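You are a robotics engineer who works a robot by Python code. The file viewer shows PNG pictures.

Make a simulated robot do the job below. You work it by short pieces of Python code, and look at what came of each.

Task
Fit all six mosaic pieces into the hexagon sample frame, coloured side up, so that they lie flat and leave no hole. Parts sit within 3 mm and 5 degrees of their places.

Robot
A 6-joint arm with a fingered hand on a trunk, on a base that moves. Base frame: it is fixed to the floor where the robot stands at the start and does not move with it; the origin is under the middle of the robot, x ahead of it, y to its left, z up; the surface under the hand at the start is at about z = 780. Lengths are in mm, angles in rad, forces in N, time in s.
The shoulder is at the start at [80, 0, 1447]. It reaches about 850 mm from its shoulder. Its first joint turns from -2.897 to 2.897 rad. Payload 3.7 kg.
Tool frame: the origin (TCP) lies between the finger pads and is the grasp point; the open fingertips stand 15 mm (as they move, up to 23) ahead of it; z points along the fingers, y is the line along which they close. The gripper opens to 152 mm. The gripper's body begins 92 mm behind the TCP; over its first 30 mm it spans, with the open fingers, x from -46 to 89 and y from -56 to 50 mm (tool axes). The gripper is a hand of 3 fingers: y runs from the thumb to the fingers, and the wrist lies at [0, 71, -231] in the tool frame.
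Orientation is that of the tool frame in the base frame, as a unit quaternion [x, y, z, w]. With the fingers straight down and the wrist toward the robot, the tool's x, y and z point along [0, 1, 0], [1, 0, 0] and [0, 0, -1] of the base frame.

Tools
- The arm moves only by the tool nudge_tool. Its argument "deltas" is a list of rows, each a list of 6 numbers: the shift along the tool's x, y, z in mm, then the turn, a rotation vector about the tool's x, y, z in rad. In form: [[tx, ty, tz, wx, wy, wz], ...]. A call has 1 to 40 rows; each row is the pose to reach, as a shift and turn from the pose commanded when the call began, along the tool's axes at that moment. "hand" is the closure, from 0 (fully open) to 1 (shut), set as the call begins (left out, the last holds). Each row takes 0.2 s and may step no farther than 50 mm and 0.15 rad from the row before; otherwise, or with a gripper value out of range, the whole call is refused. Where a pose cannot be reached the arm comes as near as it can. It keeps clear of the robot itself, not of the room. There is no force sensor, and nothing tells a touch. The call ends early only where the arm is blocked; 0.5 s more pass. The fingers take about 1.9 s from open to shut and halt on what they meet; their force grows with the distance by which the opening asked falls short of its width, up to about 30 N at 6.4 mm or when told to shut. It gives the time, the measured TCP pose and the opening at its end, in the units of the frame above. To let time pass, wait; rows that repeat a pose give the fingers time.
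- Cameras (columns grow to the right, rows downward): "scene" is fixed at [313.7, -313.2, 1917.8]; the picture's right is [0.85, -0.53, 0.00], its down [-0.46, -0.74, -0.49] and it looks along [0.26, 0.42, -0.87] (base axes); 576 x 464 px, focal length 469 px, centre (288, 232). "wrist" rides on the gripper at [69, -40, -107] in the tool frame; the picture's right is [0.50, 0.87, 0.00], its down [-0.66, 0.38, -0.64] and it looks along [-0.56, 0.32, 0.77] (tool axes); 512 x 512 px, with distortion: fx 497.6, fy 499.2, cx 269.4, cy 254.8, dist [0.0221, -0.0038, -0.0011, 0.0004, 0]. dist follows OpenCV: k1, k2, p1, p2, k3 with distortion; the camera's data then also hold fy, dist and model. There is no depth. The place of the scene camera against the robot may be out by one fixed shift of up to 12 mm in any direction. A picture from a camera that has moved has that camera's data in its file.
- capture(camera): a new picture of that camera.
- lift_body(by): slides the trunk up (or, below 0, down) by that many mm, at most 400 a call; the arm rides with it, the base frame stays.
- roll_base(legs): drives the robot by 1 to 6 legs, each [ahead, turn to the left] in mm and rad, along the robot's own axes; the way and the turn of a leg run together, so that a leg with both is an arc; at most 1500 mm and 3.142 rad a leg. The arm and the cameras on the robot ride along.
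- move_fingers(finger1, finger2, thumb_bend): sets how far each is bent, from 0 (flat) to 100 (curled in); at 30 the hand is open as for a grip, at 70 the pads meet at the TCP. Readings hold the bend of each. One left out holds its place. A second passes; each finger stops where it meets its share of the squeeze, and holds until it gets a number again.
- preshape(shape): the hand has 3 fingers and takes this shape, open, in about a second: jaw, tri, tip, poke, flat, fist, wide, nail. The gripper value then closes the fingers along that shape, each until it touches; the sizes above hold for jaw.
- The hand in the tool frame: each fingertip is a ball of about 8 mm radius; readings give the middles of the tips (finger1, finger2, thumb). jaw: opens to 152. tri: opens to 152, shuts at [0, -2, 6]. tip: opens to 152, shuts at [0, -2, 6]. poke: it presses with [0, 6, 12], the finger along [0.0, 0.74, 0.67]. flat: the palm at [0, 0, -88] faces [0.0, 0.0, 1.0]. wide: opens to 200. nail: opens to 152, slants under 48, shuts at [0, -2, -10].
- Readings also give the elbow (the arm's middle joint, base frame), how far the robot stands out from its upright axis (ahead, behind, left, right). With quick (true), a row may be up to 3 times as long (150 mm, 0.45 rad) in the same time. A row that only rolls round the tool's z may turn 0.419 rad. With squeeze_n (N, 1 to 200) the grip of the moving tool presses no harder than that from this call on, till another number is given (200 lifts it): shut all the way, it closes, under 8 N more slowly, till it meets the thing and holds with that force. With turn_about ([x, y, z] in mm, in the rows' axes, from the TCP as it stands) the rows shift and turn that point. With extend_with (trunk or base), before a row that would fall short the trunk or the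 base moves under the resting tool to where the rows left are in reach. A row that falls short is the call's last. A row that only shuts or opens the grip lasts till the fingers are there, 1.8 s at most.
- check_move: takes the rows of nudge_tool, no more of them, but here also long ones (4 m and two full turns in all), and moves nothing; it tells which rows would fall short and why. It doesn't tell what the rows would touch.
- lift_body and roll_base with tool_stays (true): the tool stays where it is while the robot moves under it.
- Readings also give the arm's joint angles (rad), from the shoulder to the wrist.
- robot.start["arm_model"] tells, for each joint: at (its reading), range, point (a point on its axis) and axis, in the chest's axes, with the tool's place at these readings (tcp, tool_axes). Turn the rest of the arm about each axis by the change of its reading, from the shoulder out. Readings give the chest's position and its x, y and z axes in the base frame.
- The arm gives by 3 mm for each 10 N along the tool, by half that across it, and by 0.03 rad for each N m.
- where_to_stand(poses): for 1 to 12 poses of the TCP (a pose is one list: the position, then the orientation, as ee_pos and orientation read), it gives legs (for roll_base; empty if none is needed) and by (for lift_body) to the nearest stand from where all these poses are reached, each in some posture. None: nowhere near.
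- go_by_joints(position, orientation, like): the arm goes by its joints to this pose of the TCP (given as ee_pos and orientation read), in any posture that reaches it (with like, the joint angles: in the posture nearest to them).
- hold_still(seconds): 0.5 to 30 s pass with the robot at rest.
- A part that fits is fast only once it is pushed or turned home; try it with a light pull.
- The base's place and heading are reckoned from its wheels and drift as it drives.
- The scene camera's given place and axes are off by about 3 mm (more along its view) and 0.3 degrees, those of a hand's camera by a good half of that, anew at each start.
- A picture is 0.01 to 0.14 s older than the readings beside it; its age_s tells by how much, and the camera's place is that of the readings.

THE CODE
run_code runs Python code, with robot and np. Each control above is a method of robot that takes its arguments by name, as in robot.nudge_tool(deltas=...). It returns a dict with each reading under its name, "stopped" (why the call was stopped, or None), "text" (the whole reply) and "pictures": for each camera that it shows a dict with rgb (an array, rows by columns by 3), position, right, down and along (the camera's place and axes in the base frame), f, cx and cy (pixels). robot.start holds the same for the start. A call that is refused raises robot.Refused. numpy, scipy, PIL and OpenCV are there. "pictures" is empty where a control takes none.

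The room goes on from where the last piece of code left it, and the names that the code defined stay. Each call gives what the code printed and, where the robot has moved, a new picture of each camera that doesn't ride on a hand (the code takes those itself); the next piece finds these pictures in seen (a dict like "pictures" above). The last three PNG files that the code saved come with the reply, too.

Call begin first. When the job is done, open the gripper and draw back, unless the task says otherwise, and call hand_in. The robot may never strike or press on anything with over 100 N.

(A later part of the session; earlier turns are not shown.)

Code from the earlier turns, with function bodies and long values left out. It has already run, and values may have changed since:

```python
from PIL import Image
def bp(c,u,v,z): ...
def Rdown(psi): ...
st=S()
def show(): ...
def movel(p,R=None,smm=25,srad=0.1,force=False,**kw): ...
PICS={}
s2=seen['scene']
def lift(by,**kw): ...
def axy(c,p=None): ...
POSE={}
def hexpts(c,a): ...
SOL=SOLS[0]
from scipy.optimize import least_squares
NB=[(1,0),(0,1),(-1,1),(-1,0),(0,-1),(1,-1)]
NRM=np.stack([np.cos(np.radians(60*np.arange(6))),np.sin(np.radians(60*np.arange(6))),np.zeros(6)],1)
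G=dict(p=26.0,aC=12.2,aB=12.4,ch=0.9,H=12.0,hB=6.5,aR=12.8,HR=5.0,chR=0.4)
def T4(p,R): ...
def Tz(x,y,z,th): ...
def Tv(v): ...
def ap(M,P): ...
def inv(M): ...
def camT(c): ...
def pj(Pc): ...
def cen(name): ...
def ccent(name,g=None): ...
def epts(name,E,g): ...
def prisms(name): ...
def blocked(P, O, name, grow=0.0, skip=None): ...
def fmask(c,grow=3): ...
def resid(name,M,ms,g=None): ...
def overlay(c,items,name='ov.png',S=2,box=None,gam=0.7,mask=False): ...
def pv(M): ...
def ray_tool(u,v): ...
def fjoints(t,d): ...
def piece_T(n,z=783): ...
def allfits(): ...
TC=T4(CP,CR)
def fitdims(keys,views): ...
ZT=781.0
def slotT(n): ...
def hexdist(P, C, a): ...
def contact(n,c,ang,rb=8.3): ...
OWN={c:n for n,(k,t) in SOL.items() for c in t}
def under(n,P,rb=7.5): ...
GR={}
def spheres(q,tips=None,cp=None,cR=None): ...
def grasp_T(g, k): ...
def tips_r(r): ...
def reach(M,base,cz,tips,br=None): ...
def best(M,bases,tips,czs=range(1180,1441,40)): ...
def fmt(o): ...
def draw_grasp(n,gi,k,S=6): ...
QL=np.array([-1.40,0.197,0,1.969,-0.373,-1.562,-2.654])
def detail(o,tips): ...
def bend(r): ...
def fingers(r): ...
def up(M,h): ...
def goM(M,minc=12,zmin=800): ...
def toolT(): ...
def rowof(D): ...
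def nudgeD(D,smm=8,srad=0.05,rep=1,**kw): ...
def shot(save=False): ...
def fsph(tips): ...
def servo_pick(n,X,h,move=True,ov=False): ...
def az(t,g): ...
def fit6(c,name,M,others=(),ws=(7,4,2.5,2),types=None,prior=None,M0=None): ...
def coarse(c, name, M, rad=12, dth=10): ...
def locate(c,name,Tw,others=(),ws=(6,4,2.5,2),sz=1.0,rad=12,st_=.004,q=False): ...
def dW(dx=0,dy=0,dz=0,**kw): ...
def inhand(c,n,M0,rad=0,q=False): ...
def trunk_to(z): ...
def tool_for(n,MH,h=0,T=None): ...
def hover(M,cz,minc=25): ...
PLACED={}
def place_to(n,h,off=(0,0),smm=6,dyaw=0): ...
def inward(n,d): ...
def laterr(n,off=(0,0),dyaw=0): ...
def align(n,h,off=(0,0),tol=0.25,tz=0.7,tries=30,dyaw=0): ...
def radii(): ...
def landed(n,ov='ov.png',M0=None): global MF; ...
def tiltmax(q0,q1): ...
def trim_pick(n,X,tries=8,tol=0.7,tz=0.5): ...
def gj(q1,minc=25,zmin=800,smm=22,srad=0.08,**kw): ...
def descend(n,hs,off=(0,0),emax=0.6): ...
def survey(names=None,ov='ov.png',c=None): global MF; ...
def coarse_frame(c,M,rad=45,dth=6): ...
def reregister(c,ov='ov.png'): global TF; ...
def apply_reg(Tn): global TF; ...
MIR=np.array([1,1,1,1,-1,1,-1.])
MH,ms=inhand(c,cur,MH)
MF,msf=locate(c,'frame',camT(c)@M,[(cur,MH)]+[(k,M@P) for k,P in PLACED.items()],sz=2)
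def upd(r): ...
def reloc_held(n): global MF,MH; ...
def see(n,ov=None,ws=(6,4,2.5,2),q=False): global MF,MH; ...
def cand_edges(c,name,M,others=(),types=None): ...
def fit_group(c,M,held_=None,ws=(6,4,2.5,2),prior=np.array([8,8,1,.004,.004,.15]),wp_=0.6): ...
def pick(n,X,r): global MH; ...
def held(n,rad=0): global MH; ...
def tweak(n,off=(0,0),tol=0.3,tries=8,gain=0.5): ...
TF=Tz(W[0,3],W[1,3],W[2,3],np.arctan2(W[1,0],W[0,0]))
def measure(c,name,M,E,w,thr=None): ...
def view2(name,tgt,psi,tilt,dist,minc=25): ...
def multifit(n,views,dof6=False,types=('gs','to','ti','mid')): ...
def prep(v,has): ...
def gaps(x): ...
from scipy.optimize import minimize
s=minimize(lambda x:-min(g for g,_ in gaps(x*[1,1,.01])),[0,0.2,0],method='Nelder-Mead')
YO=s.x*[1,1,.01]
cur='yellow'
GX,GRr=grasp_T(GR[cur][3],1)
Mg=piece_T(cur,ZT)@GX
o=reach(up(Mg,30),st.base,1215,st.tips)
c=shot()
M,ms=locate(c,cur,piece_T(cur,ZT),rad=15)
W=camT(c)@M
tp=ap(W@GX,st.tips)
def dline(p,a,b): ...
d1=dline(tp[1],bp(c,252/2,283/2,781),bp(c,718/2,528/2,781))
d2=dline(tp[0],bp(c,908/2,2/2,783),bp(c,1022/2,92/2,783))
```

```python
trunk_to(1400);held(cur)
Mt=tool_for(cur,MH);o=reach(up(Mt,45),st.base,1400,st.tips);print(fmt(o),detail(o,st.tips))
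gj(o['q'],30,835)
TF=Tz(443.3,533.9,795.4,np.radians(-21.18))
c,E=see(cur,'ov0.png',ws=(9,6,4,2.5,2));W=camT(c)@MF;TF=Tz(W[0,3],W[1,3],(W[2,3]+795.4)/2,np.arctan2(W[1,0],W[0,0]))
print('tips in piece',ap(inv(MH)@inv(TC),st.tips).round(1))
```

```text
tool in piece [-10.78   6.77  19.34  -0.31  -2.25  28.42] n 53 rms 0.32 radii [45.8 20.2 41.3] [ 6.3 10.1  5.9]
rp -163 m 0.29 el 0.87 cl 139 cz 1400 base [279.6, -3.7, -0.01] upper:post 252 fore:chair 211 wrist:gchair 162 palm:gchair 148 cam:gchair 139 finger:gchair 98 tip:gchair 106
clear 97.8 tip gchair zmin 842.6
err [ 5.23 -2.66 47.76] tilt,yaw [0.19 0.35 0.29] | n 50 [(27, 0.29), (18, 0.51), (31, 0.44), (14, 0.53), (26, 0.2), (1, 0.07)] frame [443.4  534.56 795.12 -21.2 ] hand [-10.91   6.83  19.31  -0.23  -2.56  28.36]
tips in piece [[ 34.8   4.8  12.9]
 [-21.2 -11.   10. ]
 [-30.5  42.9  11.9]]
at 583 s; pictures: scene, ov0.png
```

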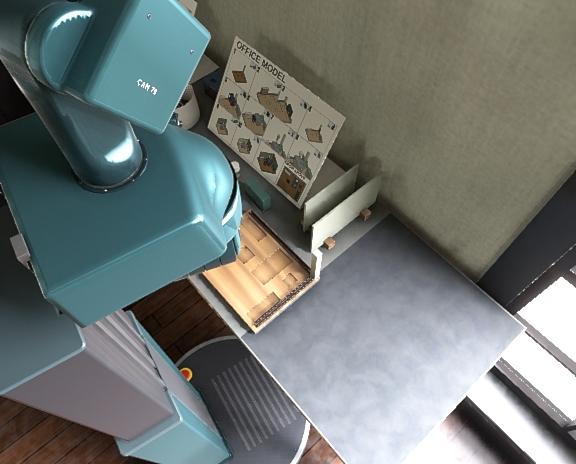

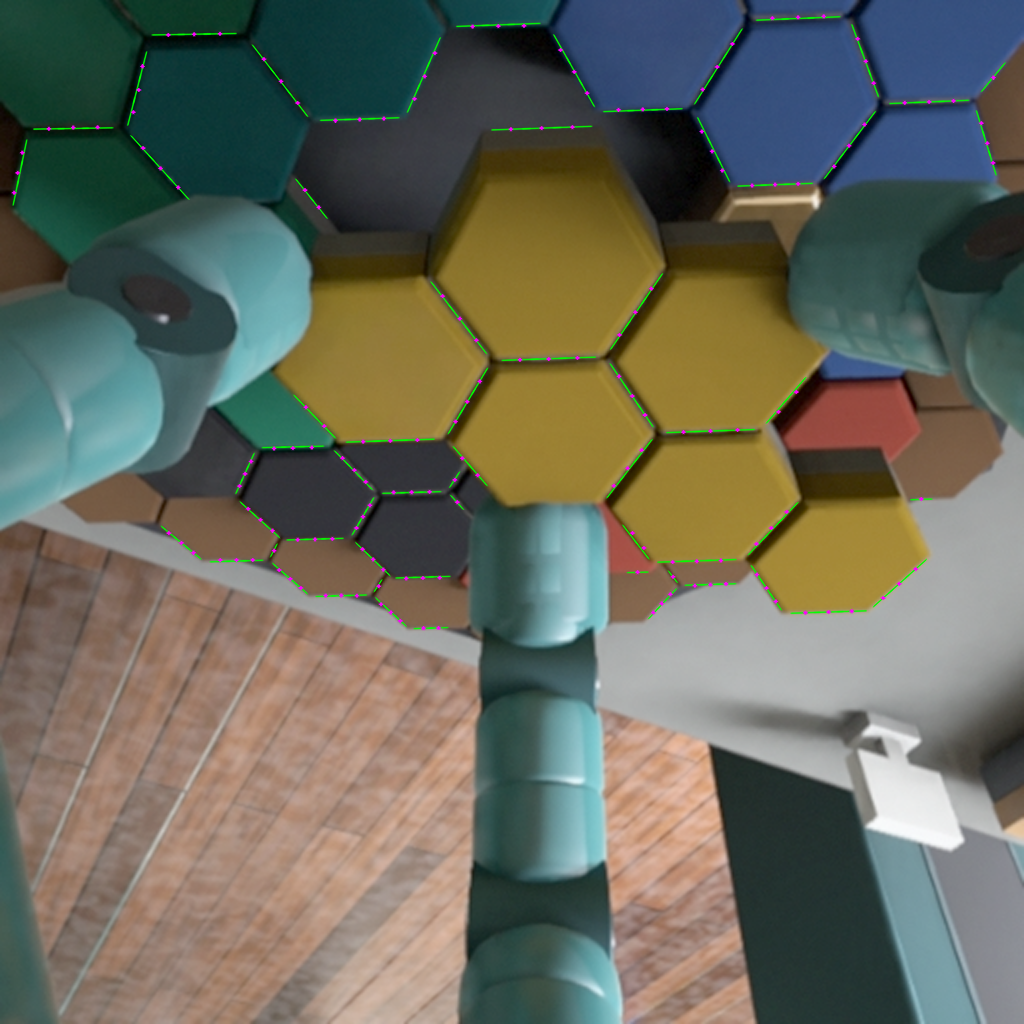

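```python
off=(0.0,0.28)
trunk_to(1380);see(cur)
align(cur,20,off,tol=0.8,tries=6);align(cur,16.3,off,tol=0.25,tries=25);see(cur,'ov.png');print('tips in frame',ap(inv(MF)@inv(TC),st.tips).round(1))
```

```text
err [ 5.03 -2.34 27.22] tilt,yaw [0.21 0.34 0.51] | n 46 [(32, 0.3), (22, 0.55), (19, 0.5), (14, 0.59), (32, 0.23), (11, 0.18)] frame [443.39 534.23 795.23 -21.25] hand [-11.06   6.67  18.99  -0.22  -2.62  28.25]
5.96/27.1/0.3  0.42/19.7/0.1  aligned
0.43/19.7/0.1  1.28/16.6/0.3  0.33/16.1/0.2  0.25/16.3/0.1  0.38/16.7/0.3  1.00/16.1/0.2  0.45/15.8/0.3  1.01/16.6/0.2  0.68/17.0/0.1  0.38/15.6/0.2  0.50/16.2/0.3  0.41/15.8/0.1  1.08/16.5/0.1  0.67/16.5/0.1  0.72/17.2/0.1  0.43/16.5/0.3  0.74/16.4/0.1  1.21/16.5/0.1  0.49/16.1/0.1  0.70/16.8/0.1  0.91/16.1/0.1  0.28/16.1/0.2  0.44/16.0/0.1  0.45/16.5/0.1  0.16/16.3/0.3  aligned
err [-0.07  0.29 16.36] tilt,yaw [-0.22  0.16  0.14] | n 46 [(41, 0.27), (15, 0.7), (13, 0.45), (19, 0.48), (28, 0.45), (18, 0.21)] frame [442.97 534.69 794.97 -21.4 ] hand [-11.01   6.77  19.12  -0.2   -2.47  28.19]
tips in frame [[ 45.4   1.3  29.2]
 [-10.6 -14.5  26.1]
 [-19.9  39.4  27.8]]
at 598 s; pictures: scene, ov.png
```

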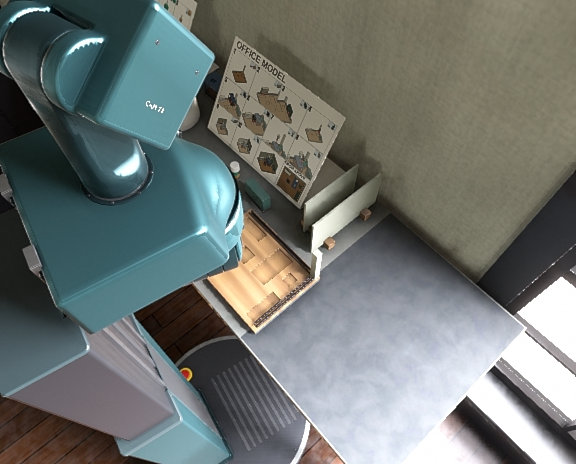

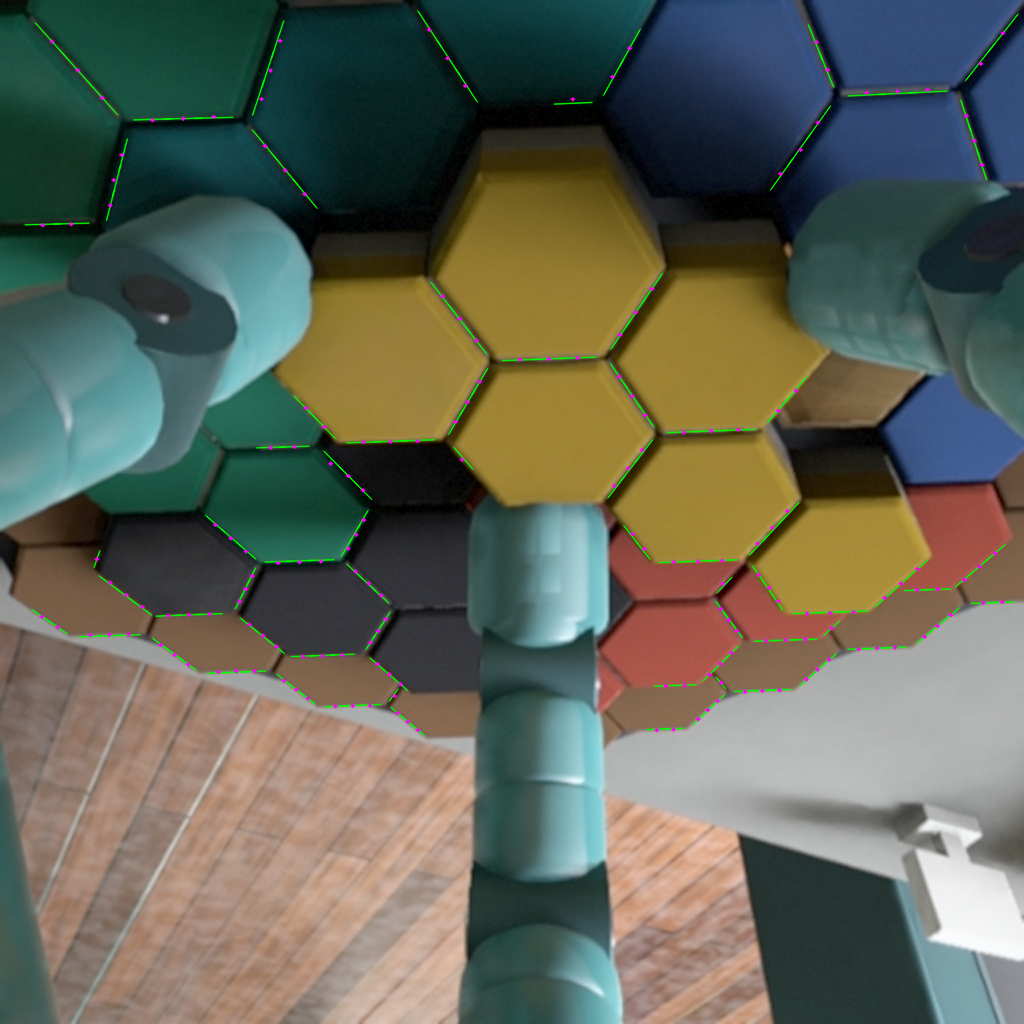

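```python
lift(-2.2);see(cur);print(laterr(cur,off))
if laterr(cur,off)[0]<0.6:
    lift(-1.5);see(cur,'ov.png');print(laterr(cur,off))
print('tips in frame',ap(inv(MF)@inv(TC),st.tips).round(1))
```

```text
err [ 0.19  0.69 13.69] tilt,yaw [-0.25  0.09  0.07] | n 46 [(40, 0.25), (18, 0.84), (13, 0.44), (19, 0.59), (31, 0.53), (21, 0.27)] frame [443.42 535.   794.43 -21.32] hand [-10.99   6.78  19.15  -0.22  -2.48  28.23]
(np.float64(0.4881713579438333), np.float64(13.545875751876926), np.float64(13.820447884030557))
err [-0.14  0.74 12.9 ] tilt,yaw [-0.18  0.16  0.07] | n 46 [(39, 0.27), (18, 0.78), (13, 0.42), (20, 0.57), (30, 0.56), (22, 0.39)] frame [443.11 534.53 794.26 -21.28] hand [-11.     6.77  19.13  -0.17  -2.45  28.25]
(np.float64(0.49351398803190416), np.float64(12.750152643114692), np.float64(13.057819335577868))
tips in frame [[ 45.4   1.7  25.8]
 [-10.7 -14.   22.7]
 [-19.9  39.9  24.4]]
at 599 s; pictures: scene, ov.png
```

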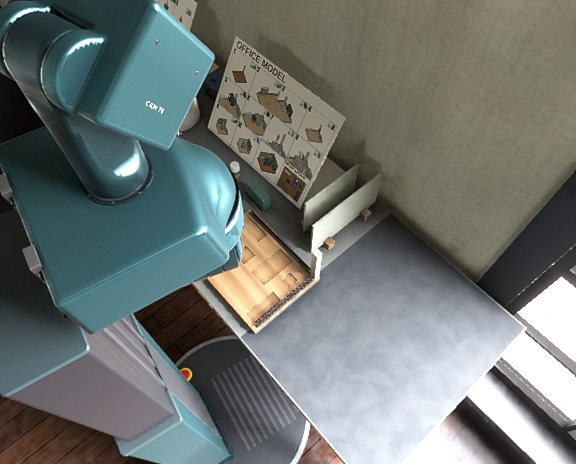

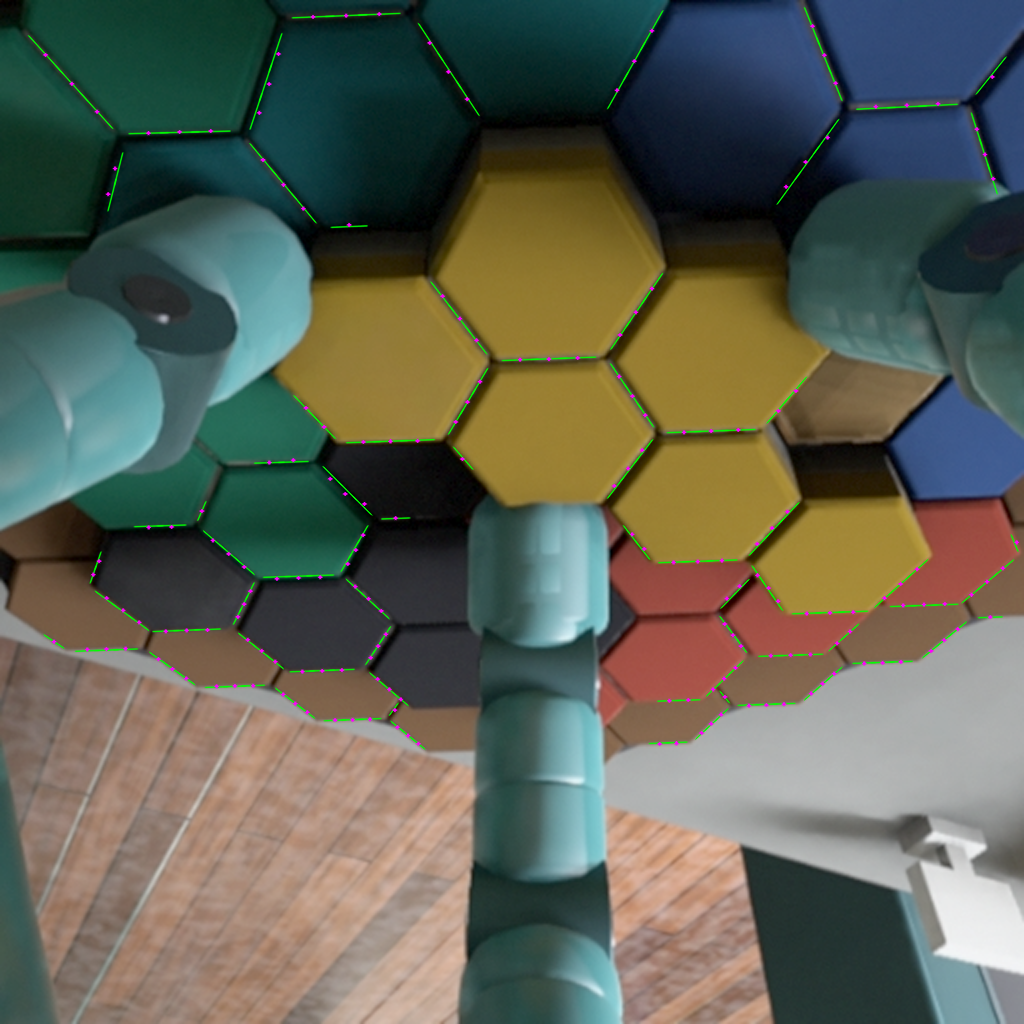

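```python
W=inv(MF)@MH;print(min(gaps([*(W[:2,3]-slotT(cur)[:2,3]),np.radians(0.07)])))
fingers(radii()+6);upd(robot.hold_still(seconds=0.7));print(radii())
c=shot(save=True)
```

```text
(np.float64(0.36932410752946865), 'cyan')
radii [52.8 26.8 47.7] asked [51.8 26.2 47.3] z [7.  6.9 5.5]
[51.524 26.381 47.7  ]
at 601 s; pictures: scene, p307.png
```

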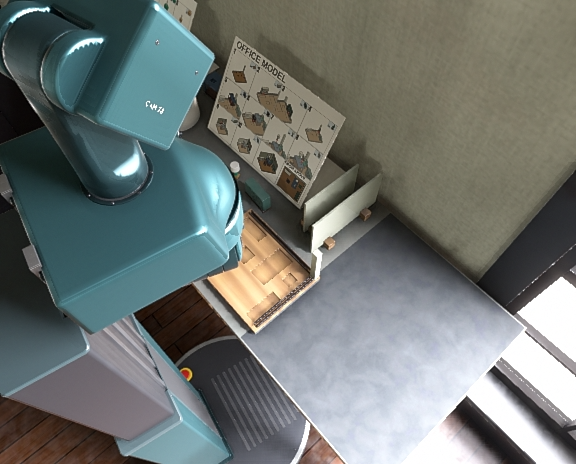

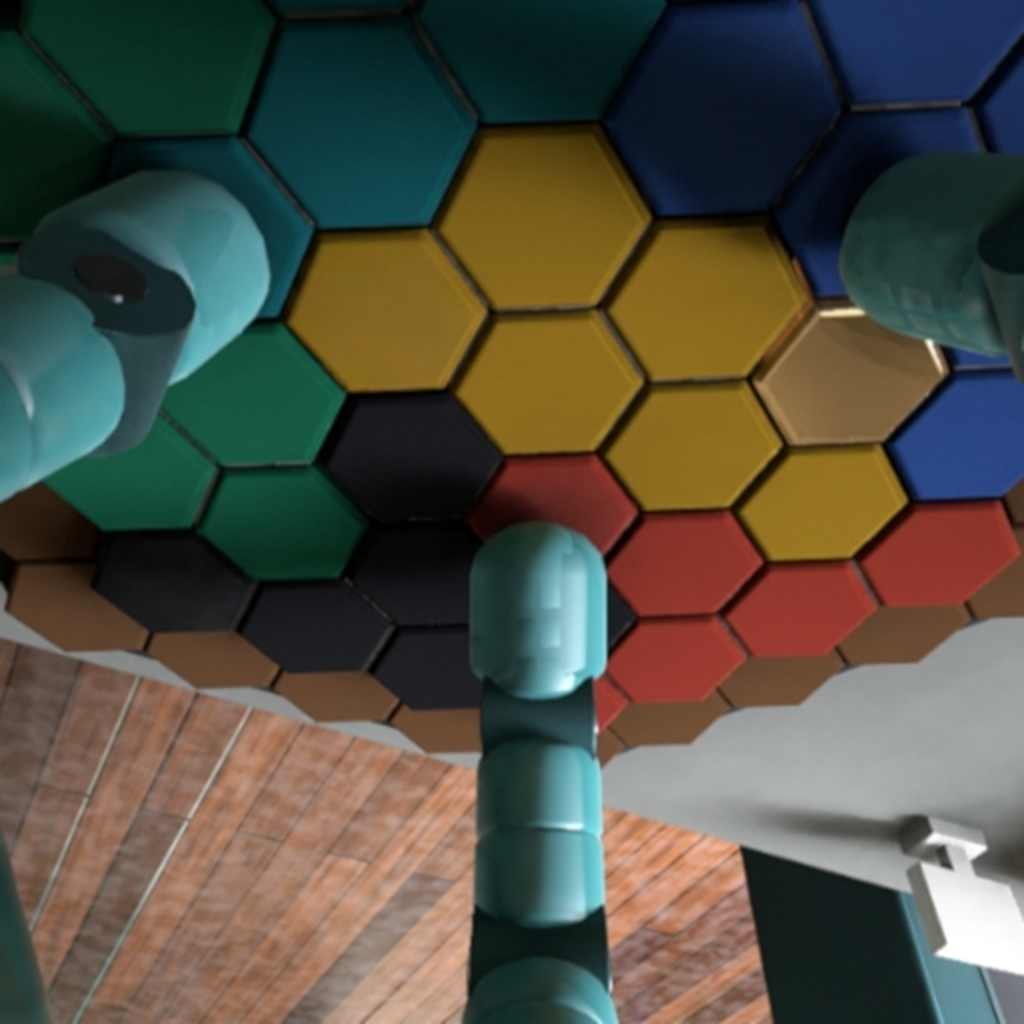

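```python
PLACED[cur]=slotT(cur)@Tz(0,0.4,0,0)
lift(50);fingers([80,80,80]);lift(40)
tg=TF[:3,3]+[0,0,10]
view2('t1',tg,-85,8,255);view2('t2',tg,-20,5,255)
trunk_to(1470);gj(QL*MIR)
qm=np.array([-1.7,0.25,0,1.7,0,-1.95,0]);qb=QL*MIR;qb[0]=-1.7;qa=QL.copy();qa[0]=-1.7
gj(qb);gj(qm,40,880);gj(qa,40,880)
view2('t3',tg,165,5,255);view2('t4',tg,230,8,265)
print([v for v in ('t1','t2','t3','t4') if v in PICS])
for v in ('t1','t2','t3','t4'):
    if v in PICS: prep(v,list(PLACED))
def report(vs):
  for n in PLACED:
    P,N,r=multifit(n,vs);PLACED[n]=P;P6,_,r6=multifit(n,vs,True)
    print('%-6s flat'%n,(P[:2,3]-slotT(n)[:2,3]).round(2),pv(inv(slotT(n))@P)[5],N,'%.2f'%r,'| free',(P6[:3,3]-slotT(n)[:3,3]).round(2),pv(inv(slotT(n))@P6)[3:],'%.2f'%r6,'cell z',ap(P6,ccent(n))[:,2].round(1))
vs=[v for v in ('t1','t2','t3','t4') if v in PICS];report(vs)
Image.fromarray(np.vstack([np.hstack([(255*(PICS[v]['rgb']/255.)**0.7).astype(np.uint8) for v in pr]) for pr in (vs[:2],vs[-2:])])).resize((1536,1536),Image.BICUBIC).save('all.png')
```

```text
radii [71.7 63.5 70. ] asked [80 80 80] z [7.1 9.2 7.2]
t1 rp -161 m 0.37 el 0.65 cl 156 cz 1440 base [279.6, -3.7, -0.01] [501. 575. 904.] upper:post 296 fore:chair 246 wrist:gchair 180 palm:gchair 162 cam:shade 156 finger:gchair 79 tip:gchair 60
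clear 81.7 tip gchair zmin 902.2
t2 rp -103 m 0.41 el 0.65 cl 141 cz 1220 base [279.6, -3.7, -0.01] [430. 609. 901.] upper:chair 206 fore:chair 216 wrist:gchair 161 palm:gchair 141 cam:gchair 146 finger:gchair 71 tip:gchair 52
clear 62.2 tip gchair zmin 875.2
clear 169.2 tip chair zmin 1012.2
clear 168.7 tip chair zmin 1012.1
clear 118.9 tip white zmin 922.4
clear 117.9 tip white zmin 921.4
t3 rp   87 m 0.38 el 0.67 cl 142 cz 1440 base [279.6, -3.7, -0.01] [463. 461. 901.] upper:post 324 fore:chair 270 wrist:chair 162 palm:chair 142 cam:chair 148 finger:chair 78 tip:chair 60
clear 83.6 tip chair zmin 906.5
t4 rp  157 m 0.53 el 0.93 cl 163 cz 1440 base [279.6, -3.7, -0.01] [518. 521. 913.] upper:post 277 fore:chair 255 wrist:minilamp 183 palm:minilamp 163 cam:minilamp 164 finger:chair 94 tip:chair 76
clear 78.7 tip minilamp zmin 905.1
['t1', 't2', 't3', 't4']
cyan   flat [0.15 0.46] 0.07 233 0.51 | free [ 0.17  0.46 -0.3 ] [0.12 0.38 0.13] 0.46 cell z [-0.6 -0.4 -0.3 -0.1 -0.3 -0.1]
blue   flat [-0.03  0.67] 0.29 230 0.62 | free [-0.01  0.64  0.13] [-0.54  0.    0.14] 0.60 cell z [ 0.4  0.3  0.2  0.1 -0.1 -0.2]
green  flat [-0.04  0.5 ] -0.47 204 0.39 | free [0.   0.42 0.05] [-0.48 -0.29 -0.26] 0.32 cell z [ 0.4  0.2  0.2 -0.  -0.2 -0.2]
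black  flat [-0.21  0.54] -0.14 181 0.69 | free [0.36 0.9  0.84] [-0.11  0.78  0.3 ] 0.58 cell z [1.  0.9 1.2 0.9 0.6 0.3]
red    flat [-0.53  0.26] -0.14 219 0.36 | free [-0.48  0.31  0.14] [-0.06 -0.06 -0.09] 0.37 cell z [0.1 0.2 0.2 0.2 0.1 0.1]
yellow flat [-0.33  0.84] 0.23 203 0.52 | free [-0.12  0.81  0.34] [0.13 0.22 0.22] 0.48 cell z [0.5 0.4 0.4 0.3 0.3 0.2]
at 651 s; pictures: scene, all.png
```

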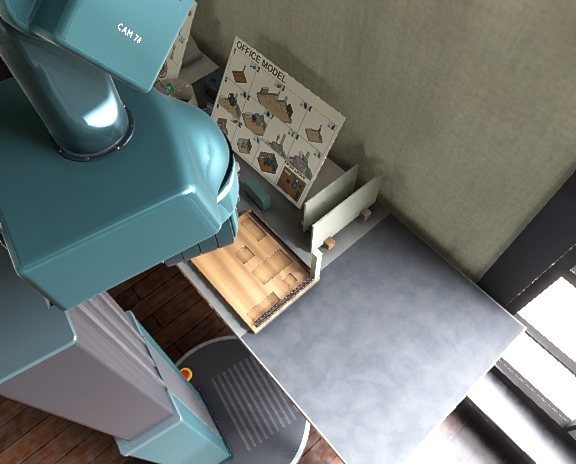

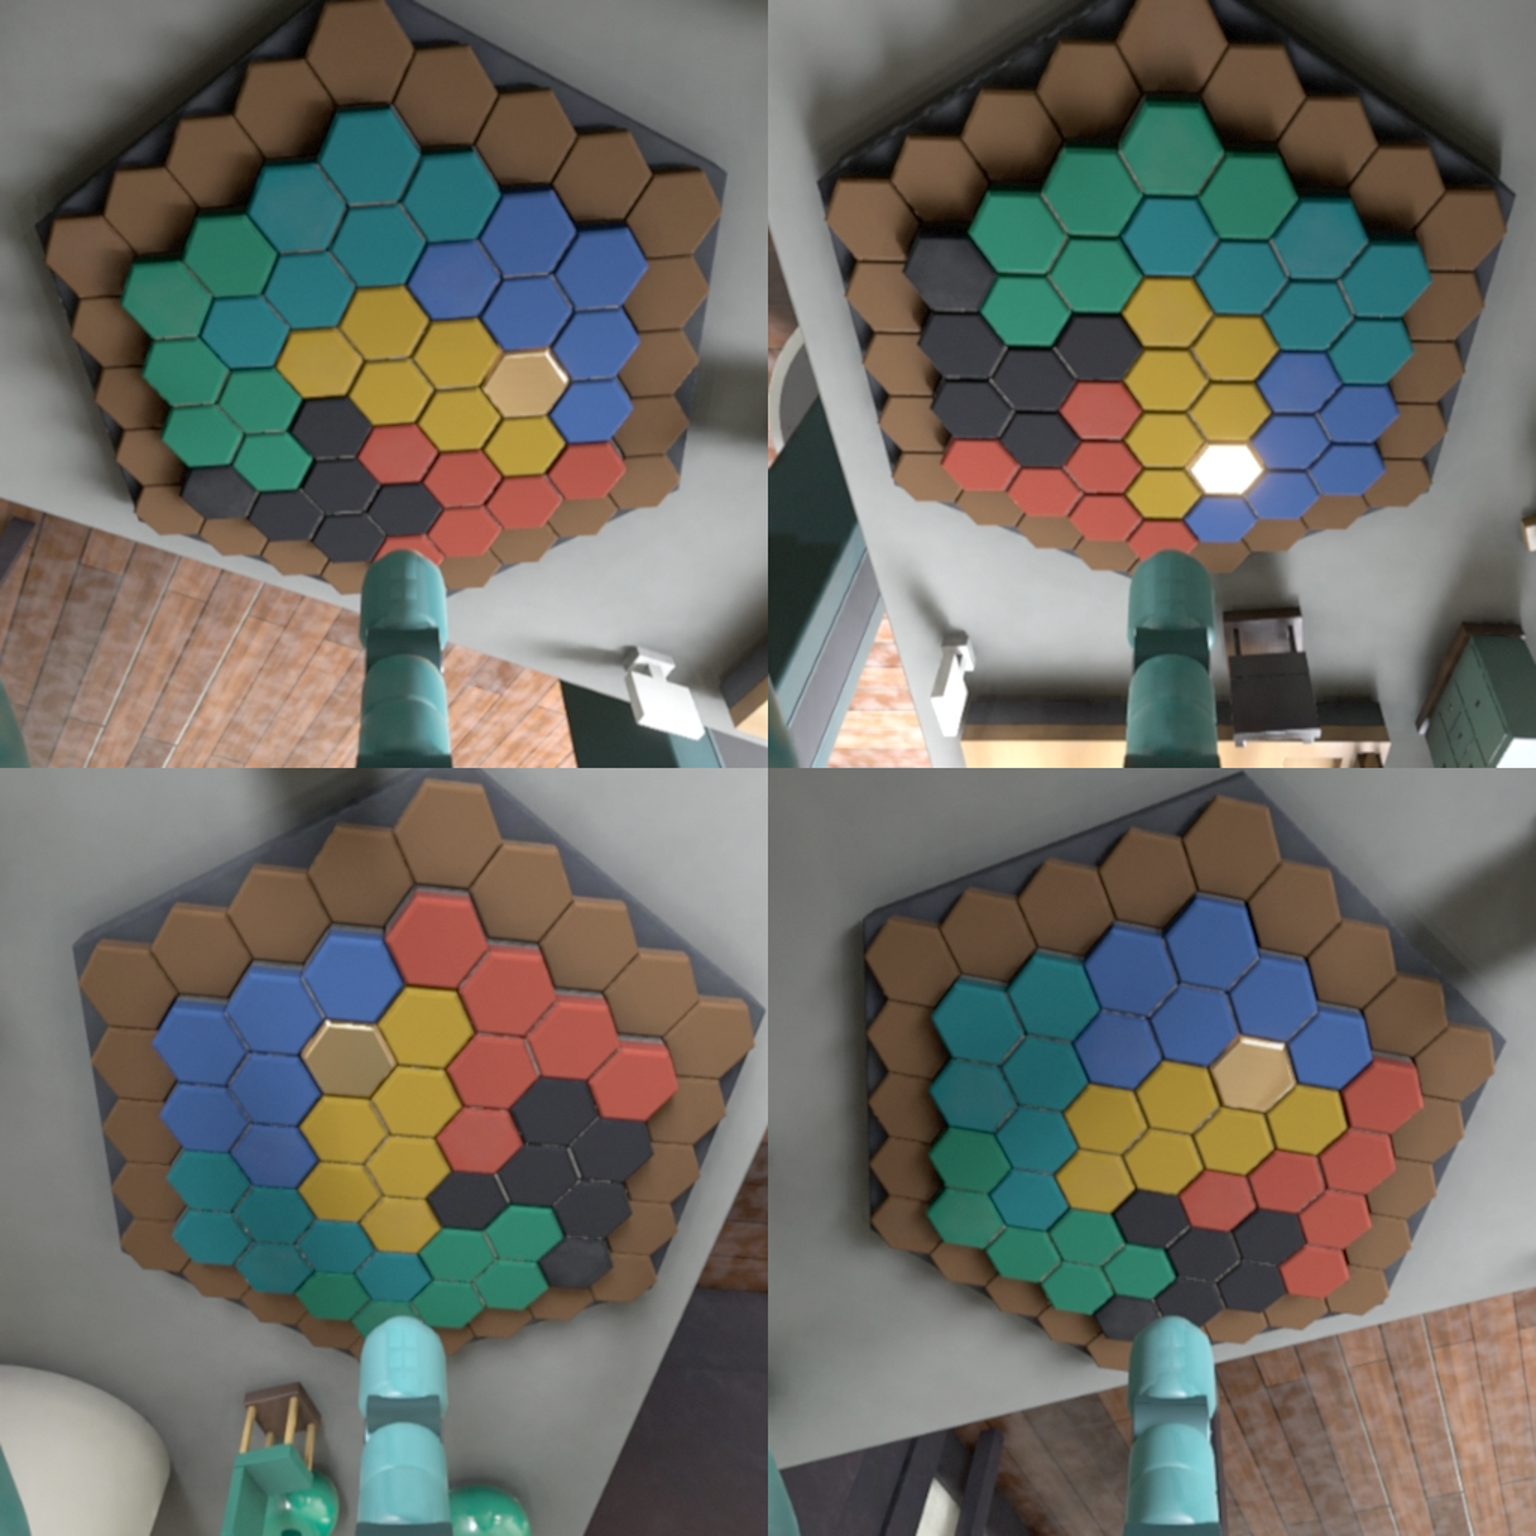

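```python
fingers([13,13,13]);upd(robot.hold_still(seconds=1.5));print(radii(),st.tips[:,2])
TF=Tz(*(camT(PICS['t4'])@PICS['t4']['MF'])[:3,3],np.radians(-21.15));print(pv(TF))
def press_pose(cell,h): return TF@T4([*axy(cell),G['H']+15.4+h],Rdown(212+21))
PRESS=[('black',(-1,-1)),('red',(1,-2)),('blue',(2,0)),('yellow',(0,0)),('cyan',(0,2)),('green',(-2,1))]
print([fmt(reach(press_pose(c_,0),st.base,1260,st.tips))[:32] for _,c_ in PRESS])
hover(press_pose(PRESS[0][1],15),1275)
def toolh():
    c=shot();M,items=fit_group(c,inv(camT(c))@TF);X=inv(M)@inv(TC);return ap(X,st.tips),sum(len(m[0]) for _,_,m in items)
for n,cell in PRESS:
    M=press_pose(cell,15);movel(M[:3,3],M[:3,:3],smm=12)
    tp,N=toolh();gap=tp[:,2].min()-9.4-G['H']
    assert 10<gap<20 and N>40,(gap,N)
    lift(-(gap-3));tp,N=toolh();gap=tp[:,2].min()-9.4-G['H'];assert gap<6
    lift(-(gap+1.8));tp2,N=toolh()
    print(n,'gap before %.1f'%gap,'tips at',tp2[:,:2].mean(0).round(1),'cell',axy(cell).round(1),'tip height over the top',(tp2[:,2]-9.4-G['H']).round(1))
    trunk_to(1275)
```

```text
radii [42.1 41.6 28.9] asked [13 13 13] z [10.8  9.1 10. ]
[14.612 14.298 14.3  ] [5.4 5.4 5.6]
[442.94 536.89 793.92   0.     0.   -21.15]
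['rp  126 m 0.52 el 1.20 cl 113 cz', 'rp  129 m 0.47 el 1.42 cl  83 cz', 'rp  136 m 0.60 el 1.25 cl  70 cz', 'rp  130 m 0.58 el 1.16 cl 105 cz', 'rp  134 m 0.75 el 0.86 cl  93 cz', 'rp  127 m 0.67 el 0.87 cl 106 cz']
rp  126 m 0.52 el 1.20 cl 123 cz 1275 base [279.6, -3.7, -0.01] upper:white 158 fore:white 163 wrist:gchair 164 palm:gchair 152 cam:chair 123 finger:chair 126 tip:chair 144
clear 97.5 tip minilamp zmin 895.3
black gap before 3.6 tips at [-40.5 -22.1] cell [-39.  -22.5] tip height over the top [-0.1  0.4  0.2]
red gap before 3.5 tips at [ -0.5 -43.2] cell [  0. -45.] tip height over the top [-0.1  0.6  0.3]
blue gap before 3.2 tips at [50.2  2.1] cell [52.  0.] tip height over the top [-0.2  0.8  0.9]
yellow gap before 2.8 tips at [-2.2 -0.2] cell [0. 0.] tip height over the top [-0.6  0.   0. ]
cyan gap before 3.4 tips at [23.5 45.4] cell [26. 45.] tip height over the top [-0.   0.4  0.4]
green gap before 2.9 tips at [-41.  25.] cell [-39.   22.5] tip height over the top [0.3 0.3 0.7]
at 682 s; pictures: scene
```

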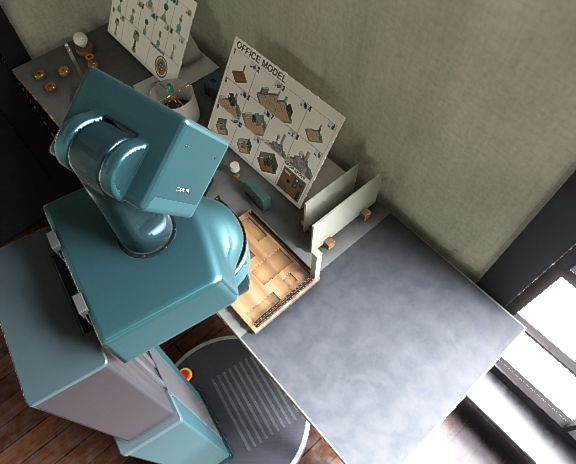

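```python
trunk_to(1400);upd(robot.nudge_tool(deltas=[[0,0,0,0,0,0]]*6,hand=0));upd(robot.hold_still(seconds=1))
view2('v1',tg,168,5,265);view2('v2',tg,232,8,275)
for v in ('v1','v2'): prep(v,list(PLACED))
report(['v1','v2'])
c=PICS['v2'];Image.fromarray((255*(c['rgb']/255.)**0.7).astype(np.uint8)).resize((1024,1024),Image.BICUBIC).save('final.png')
trunk_to(1470);gj(QL);q=QL.copy();q[0]=1.2;gj(q,45)
upd(robot.roll_base(legs=[[-280,0]]));show()
s_=robot.capture(camera='scene')['pictures']['scene']
A=np.hstack([s2['rgb'][0:400,0:540],s_['rgb'][0:400,0:540]]);Image.fromarray(A).resize((2160,800),Image.BICUBIC).save('cmp.png')
```

```text
v1 rp   91 m 0.43 el 0.67 cl 146 cz 1460 base [279.6, -3.7, -0.01] [469. 457. 909.] upper:post 329 fore:chair 273 wrist:chair 167 palm:chair 146 cam:chair 155 finger:chair 87 tip:chair 70
clear 75.5 tip chair zmin 893.7
v2 rp  159 m 0.51 el 0.86 cl 168 cz 1460 base [279.6, -3.7, -0.01] [524. 523. 921.] upper:post 291 fore:chair 263 wrist:minilamp 188 palm:minilamp 168 cam:minilamp 172 finger:minilamp 97 tip:minilamp 78
clear 64.4 tip minilamp zmin 893.0
cyan   flat [0.15 0.43] -0.01 107 0.43 | free [ 0.28  0.38 -0.04] [ 0.32  0.47 -0.03] 0.35 cell z [-0.5 -0.2  0.   0.3 -0.1  0.2]
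blue   flat [-0.13  0.73] 0.15 116 0.65 | free [-0.25  0.45  0.35] [-0.18  1.47  0.45] 0.51 cell z [ 1.1  0.5 -0.1  0.4 -0.2  0.3]
green  flat [-0.07  0.46] -0.57 93 0.24 | free [0.08 0.35 0.2 ] [-0.37 -0.32 -0.3 ] 0.22 cell z [ 0.5  0.3  0.3  0.1 -0.   0. ]
black  flat [-0.56  0.67] 0.64 100 0.50 | free [-0.55  0.59 -0.14] [0.03 0.98 0.81] 0.45 cell z [-0.  -0.   0.4  0.  -0.4 -0.8]
red    flat [-0.64  0.34] -0.08 136 0.39 | free [-0.45  0.3   0.3 ] [ 0.11  0.11 -0.14] 0.35 cell z [0.3 0.3 0.3 0.2 0.3 0.4]
yellow flat [-0.49  1.25] 0.23 83 0.44 | free [-0.18  0.87  0.4 ] [ 0.18 -0.05  0.03] 0.45 cell z [0.3 0.4 0.4 0.5 0.4 0.4]
clear 81.6 tip minilamp zmin 899.4
clear 65.8 tip post zmin 1010.6
t 714.0 p [ 178.6 -390.6 1025. ] psi 76.3 z [ 0.     0.004 -1.   ] q [ 1.203  0.201  0.     1.962 -0.372 -1.56  -2.658] chest [  -3.8   -4.1 1466.1] base [-2.    -4.6   -0.011] w 151.6 bend [30.0, 30.0, 30.0]
at 714 s; pictures: scene, final.png
```

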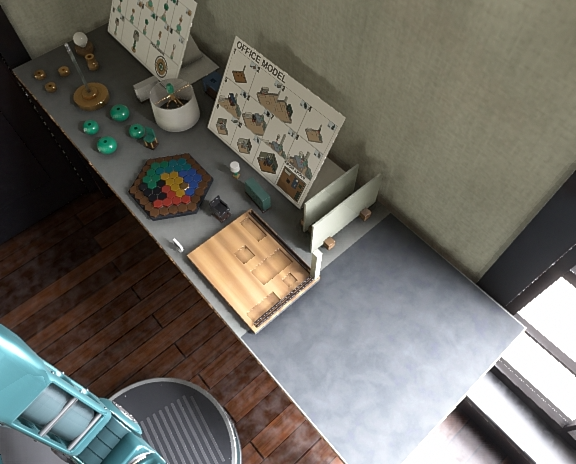

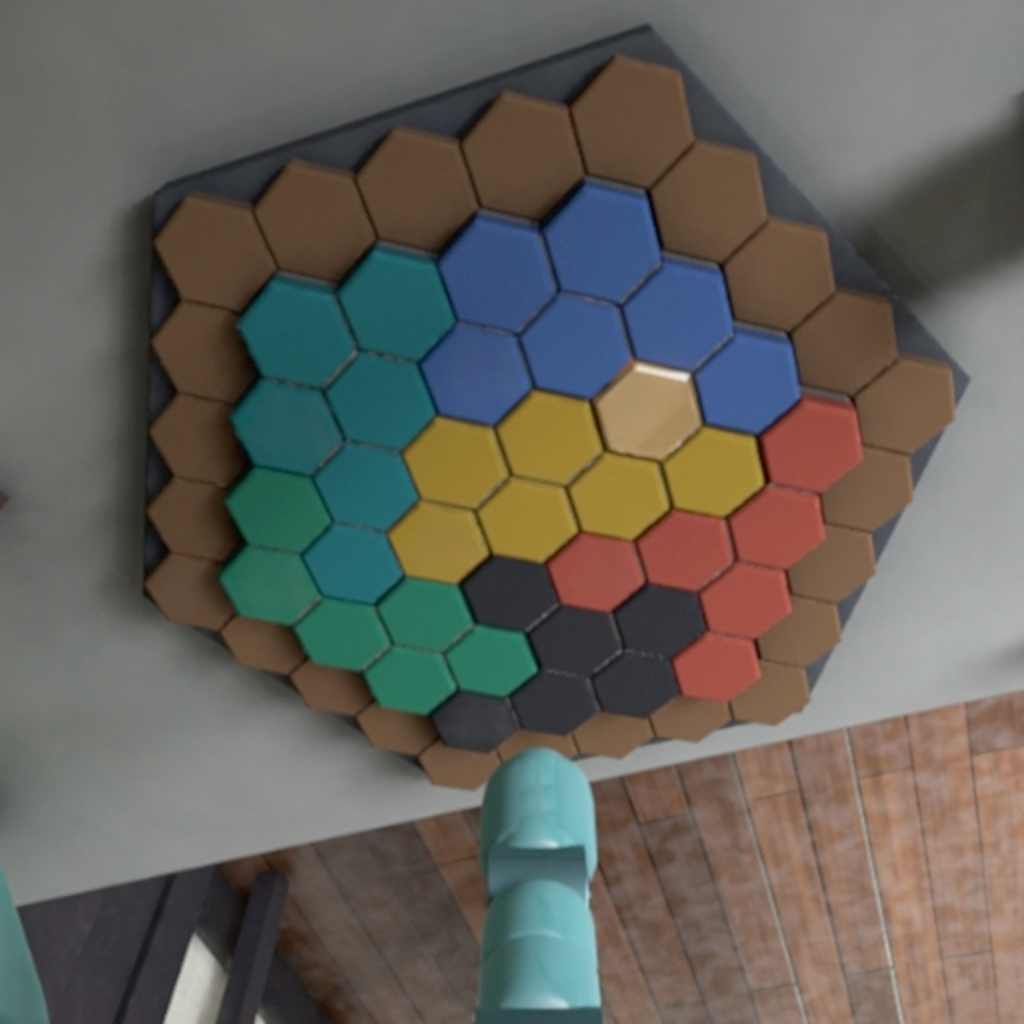

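```python
r = robot.capture(camera="scene")
from PIL import Image
im = Image.fromarray(r["pictures"]["scene"]["rgb"])
im.resize((1152,928), Image.LANCZOS).save("final_scene.png")
print(r["text"][:1200])
```

```text
taken
at 714 s; pictures: final_scene.png
```

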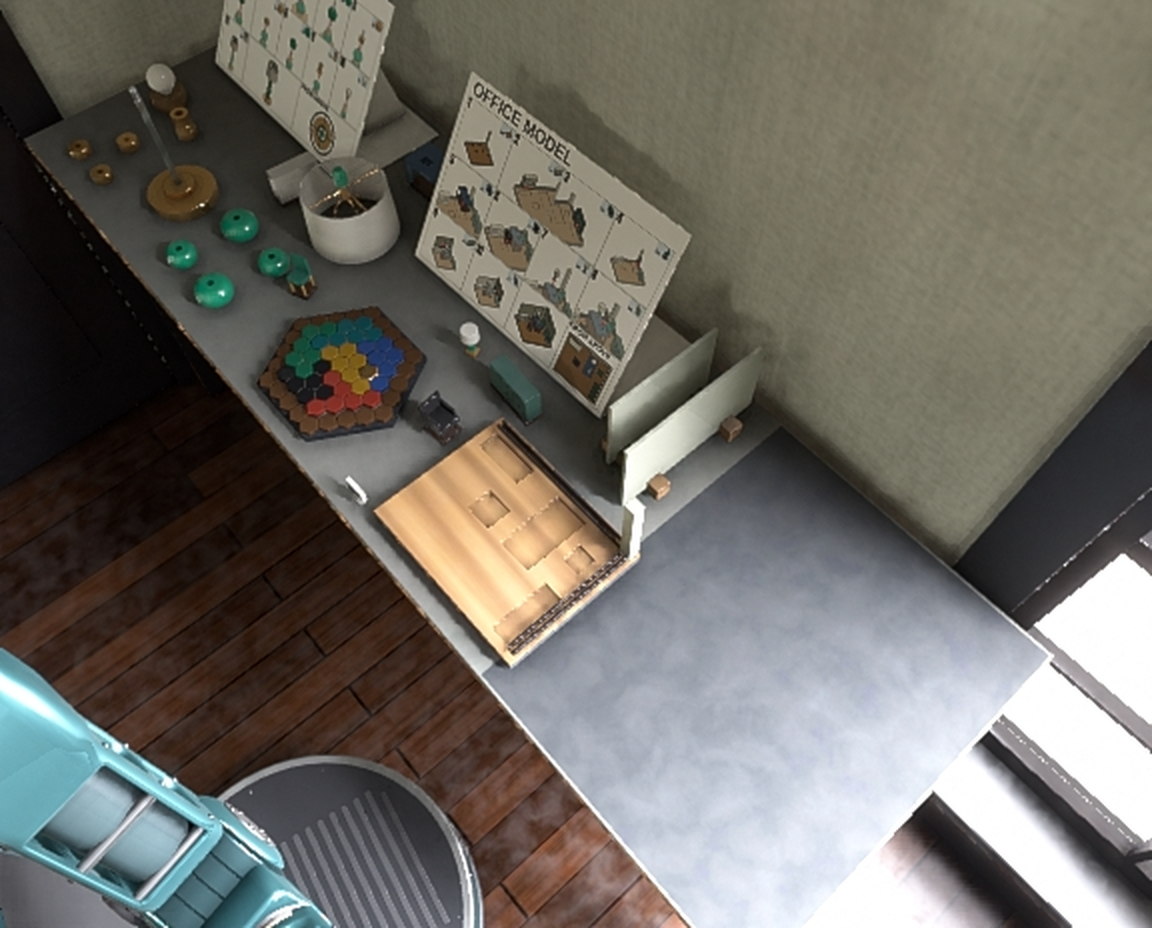

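Request:
hand_in()

```text
Handed in.
```

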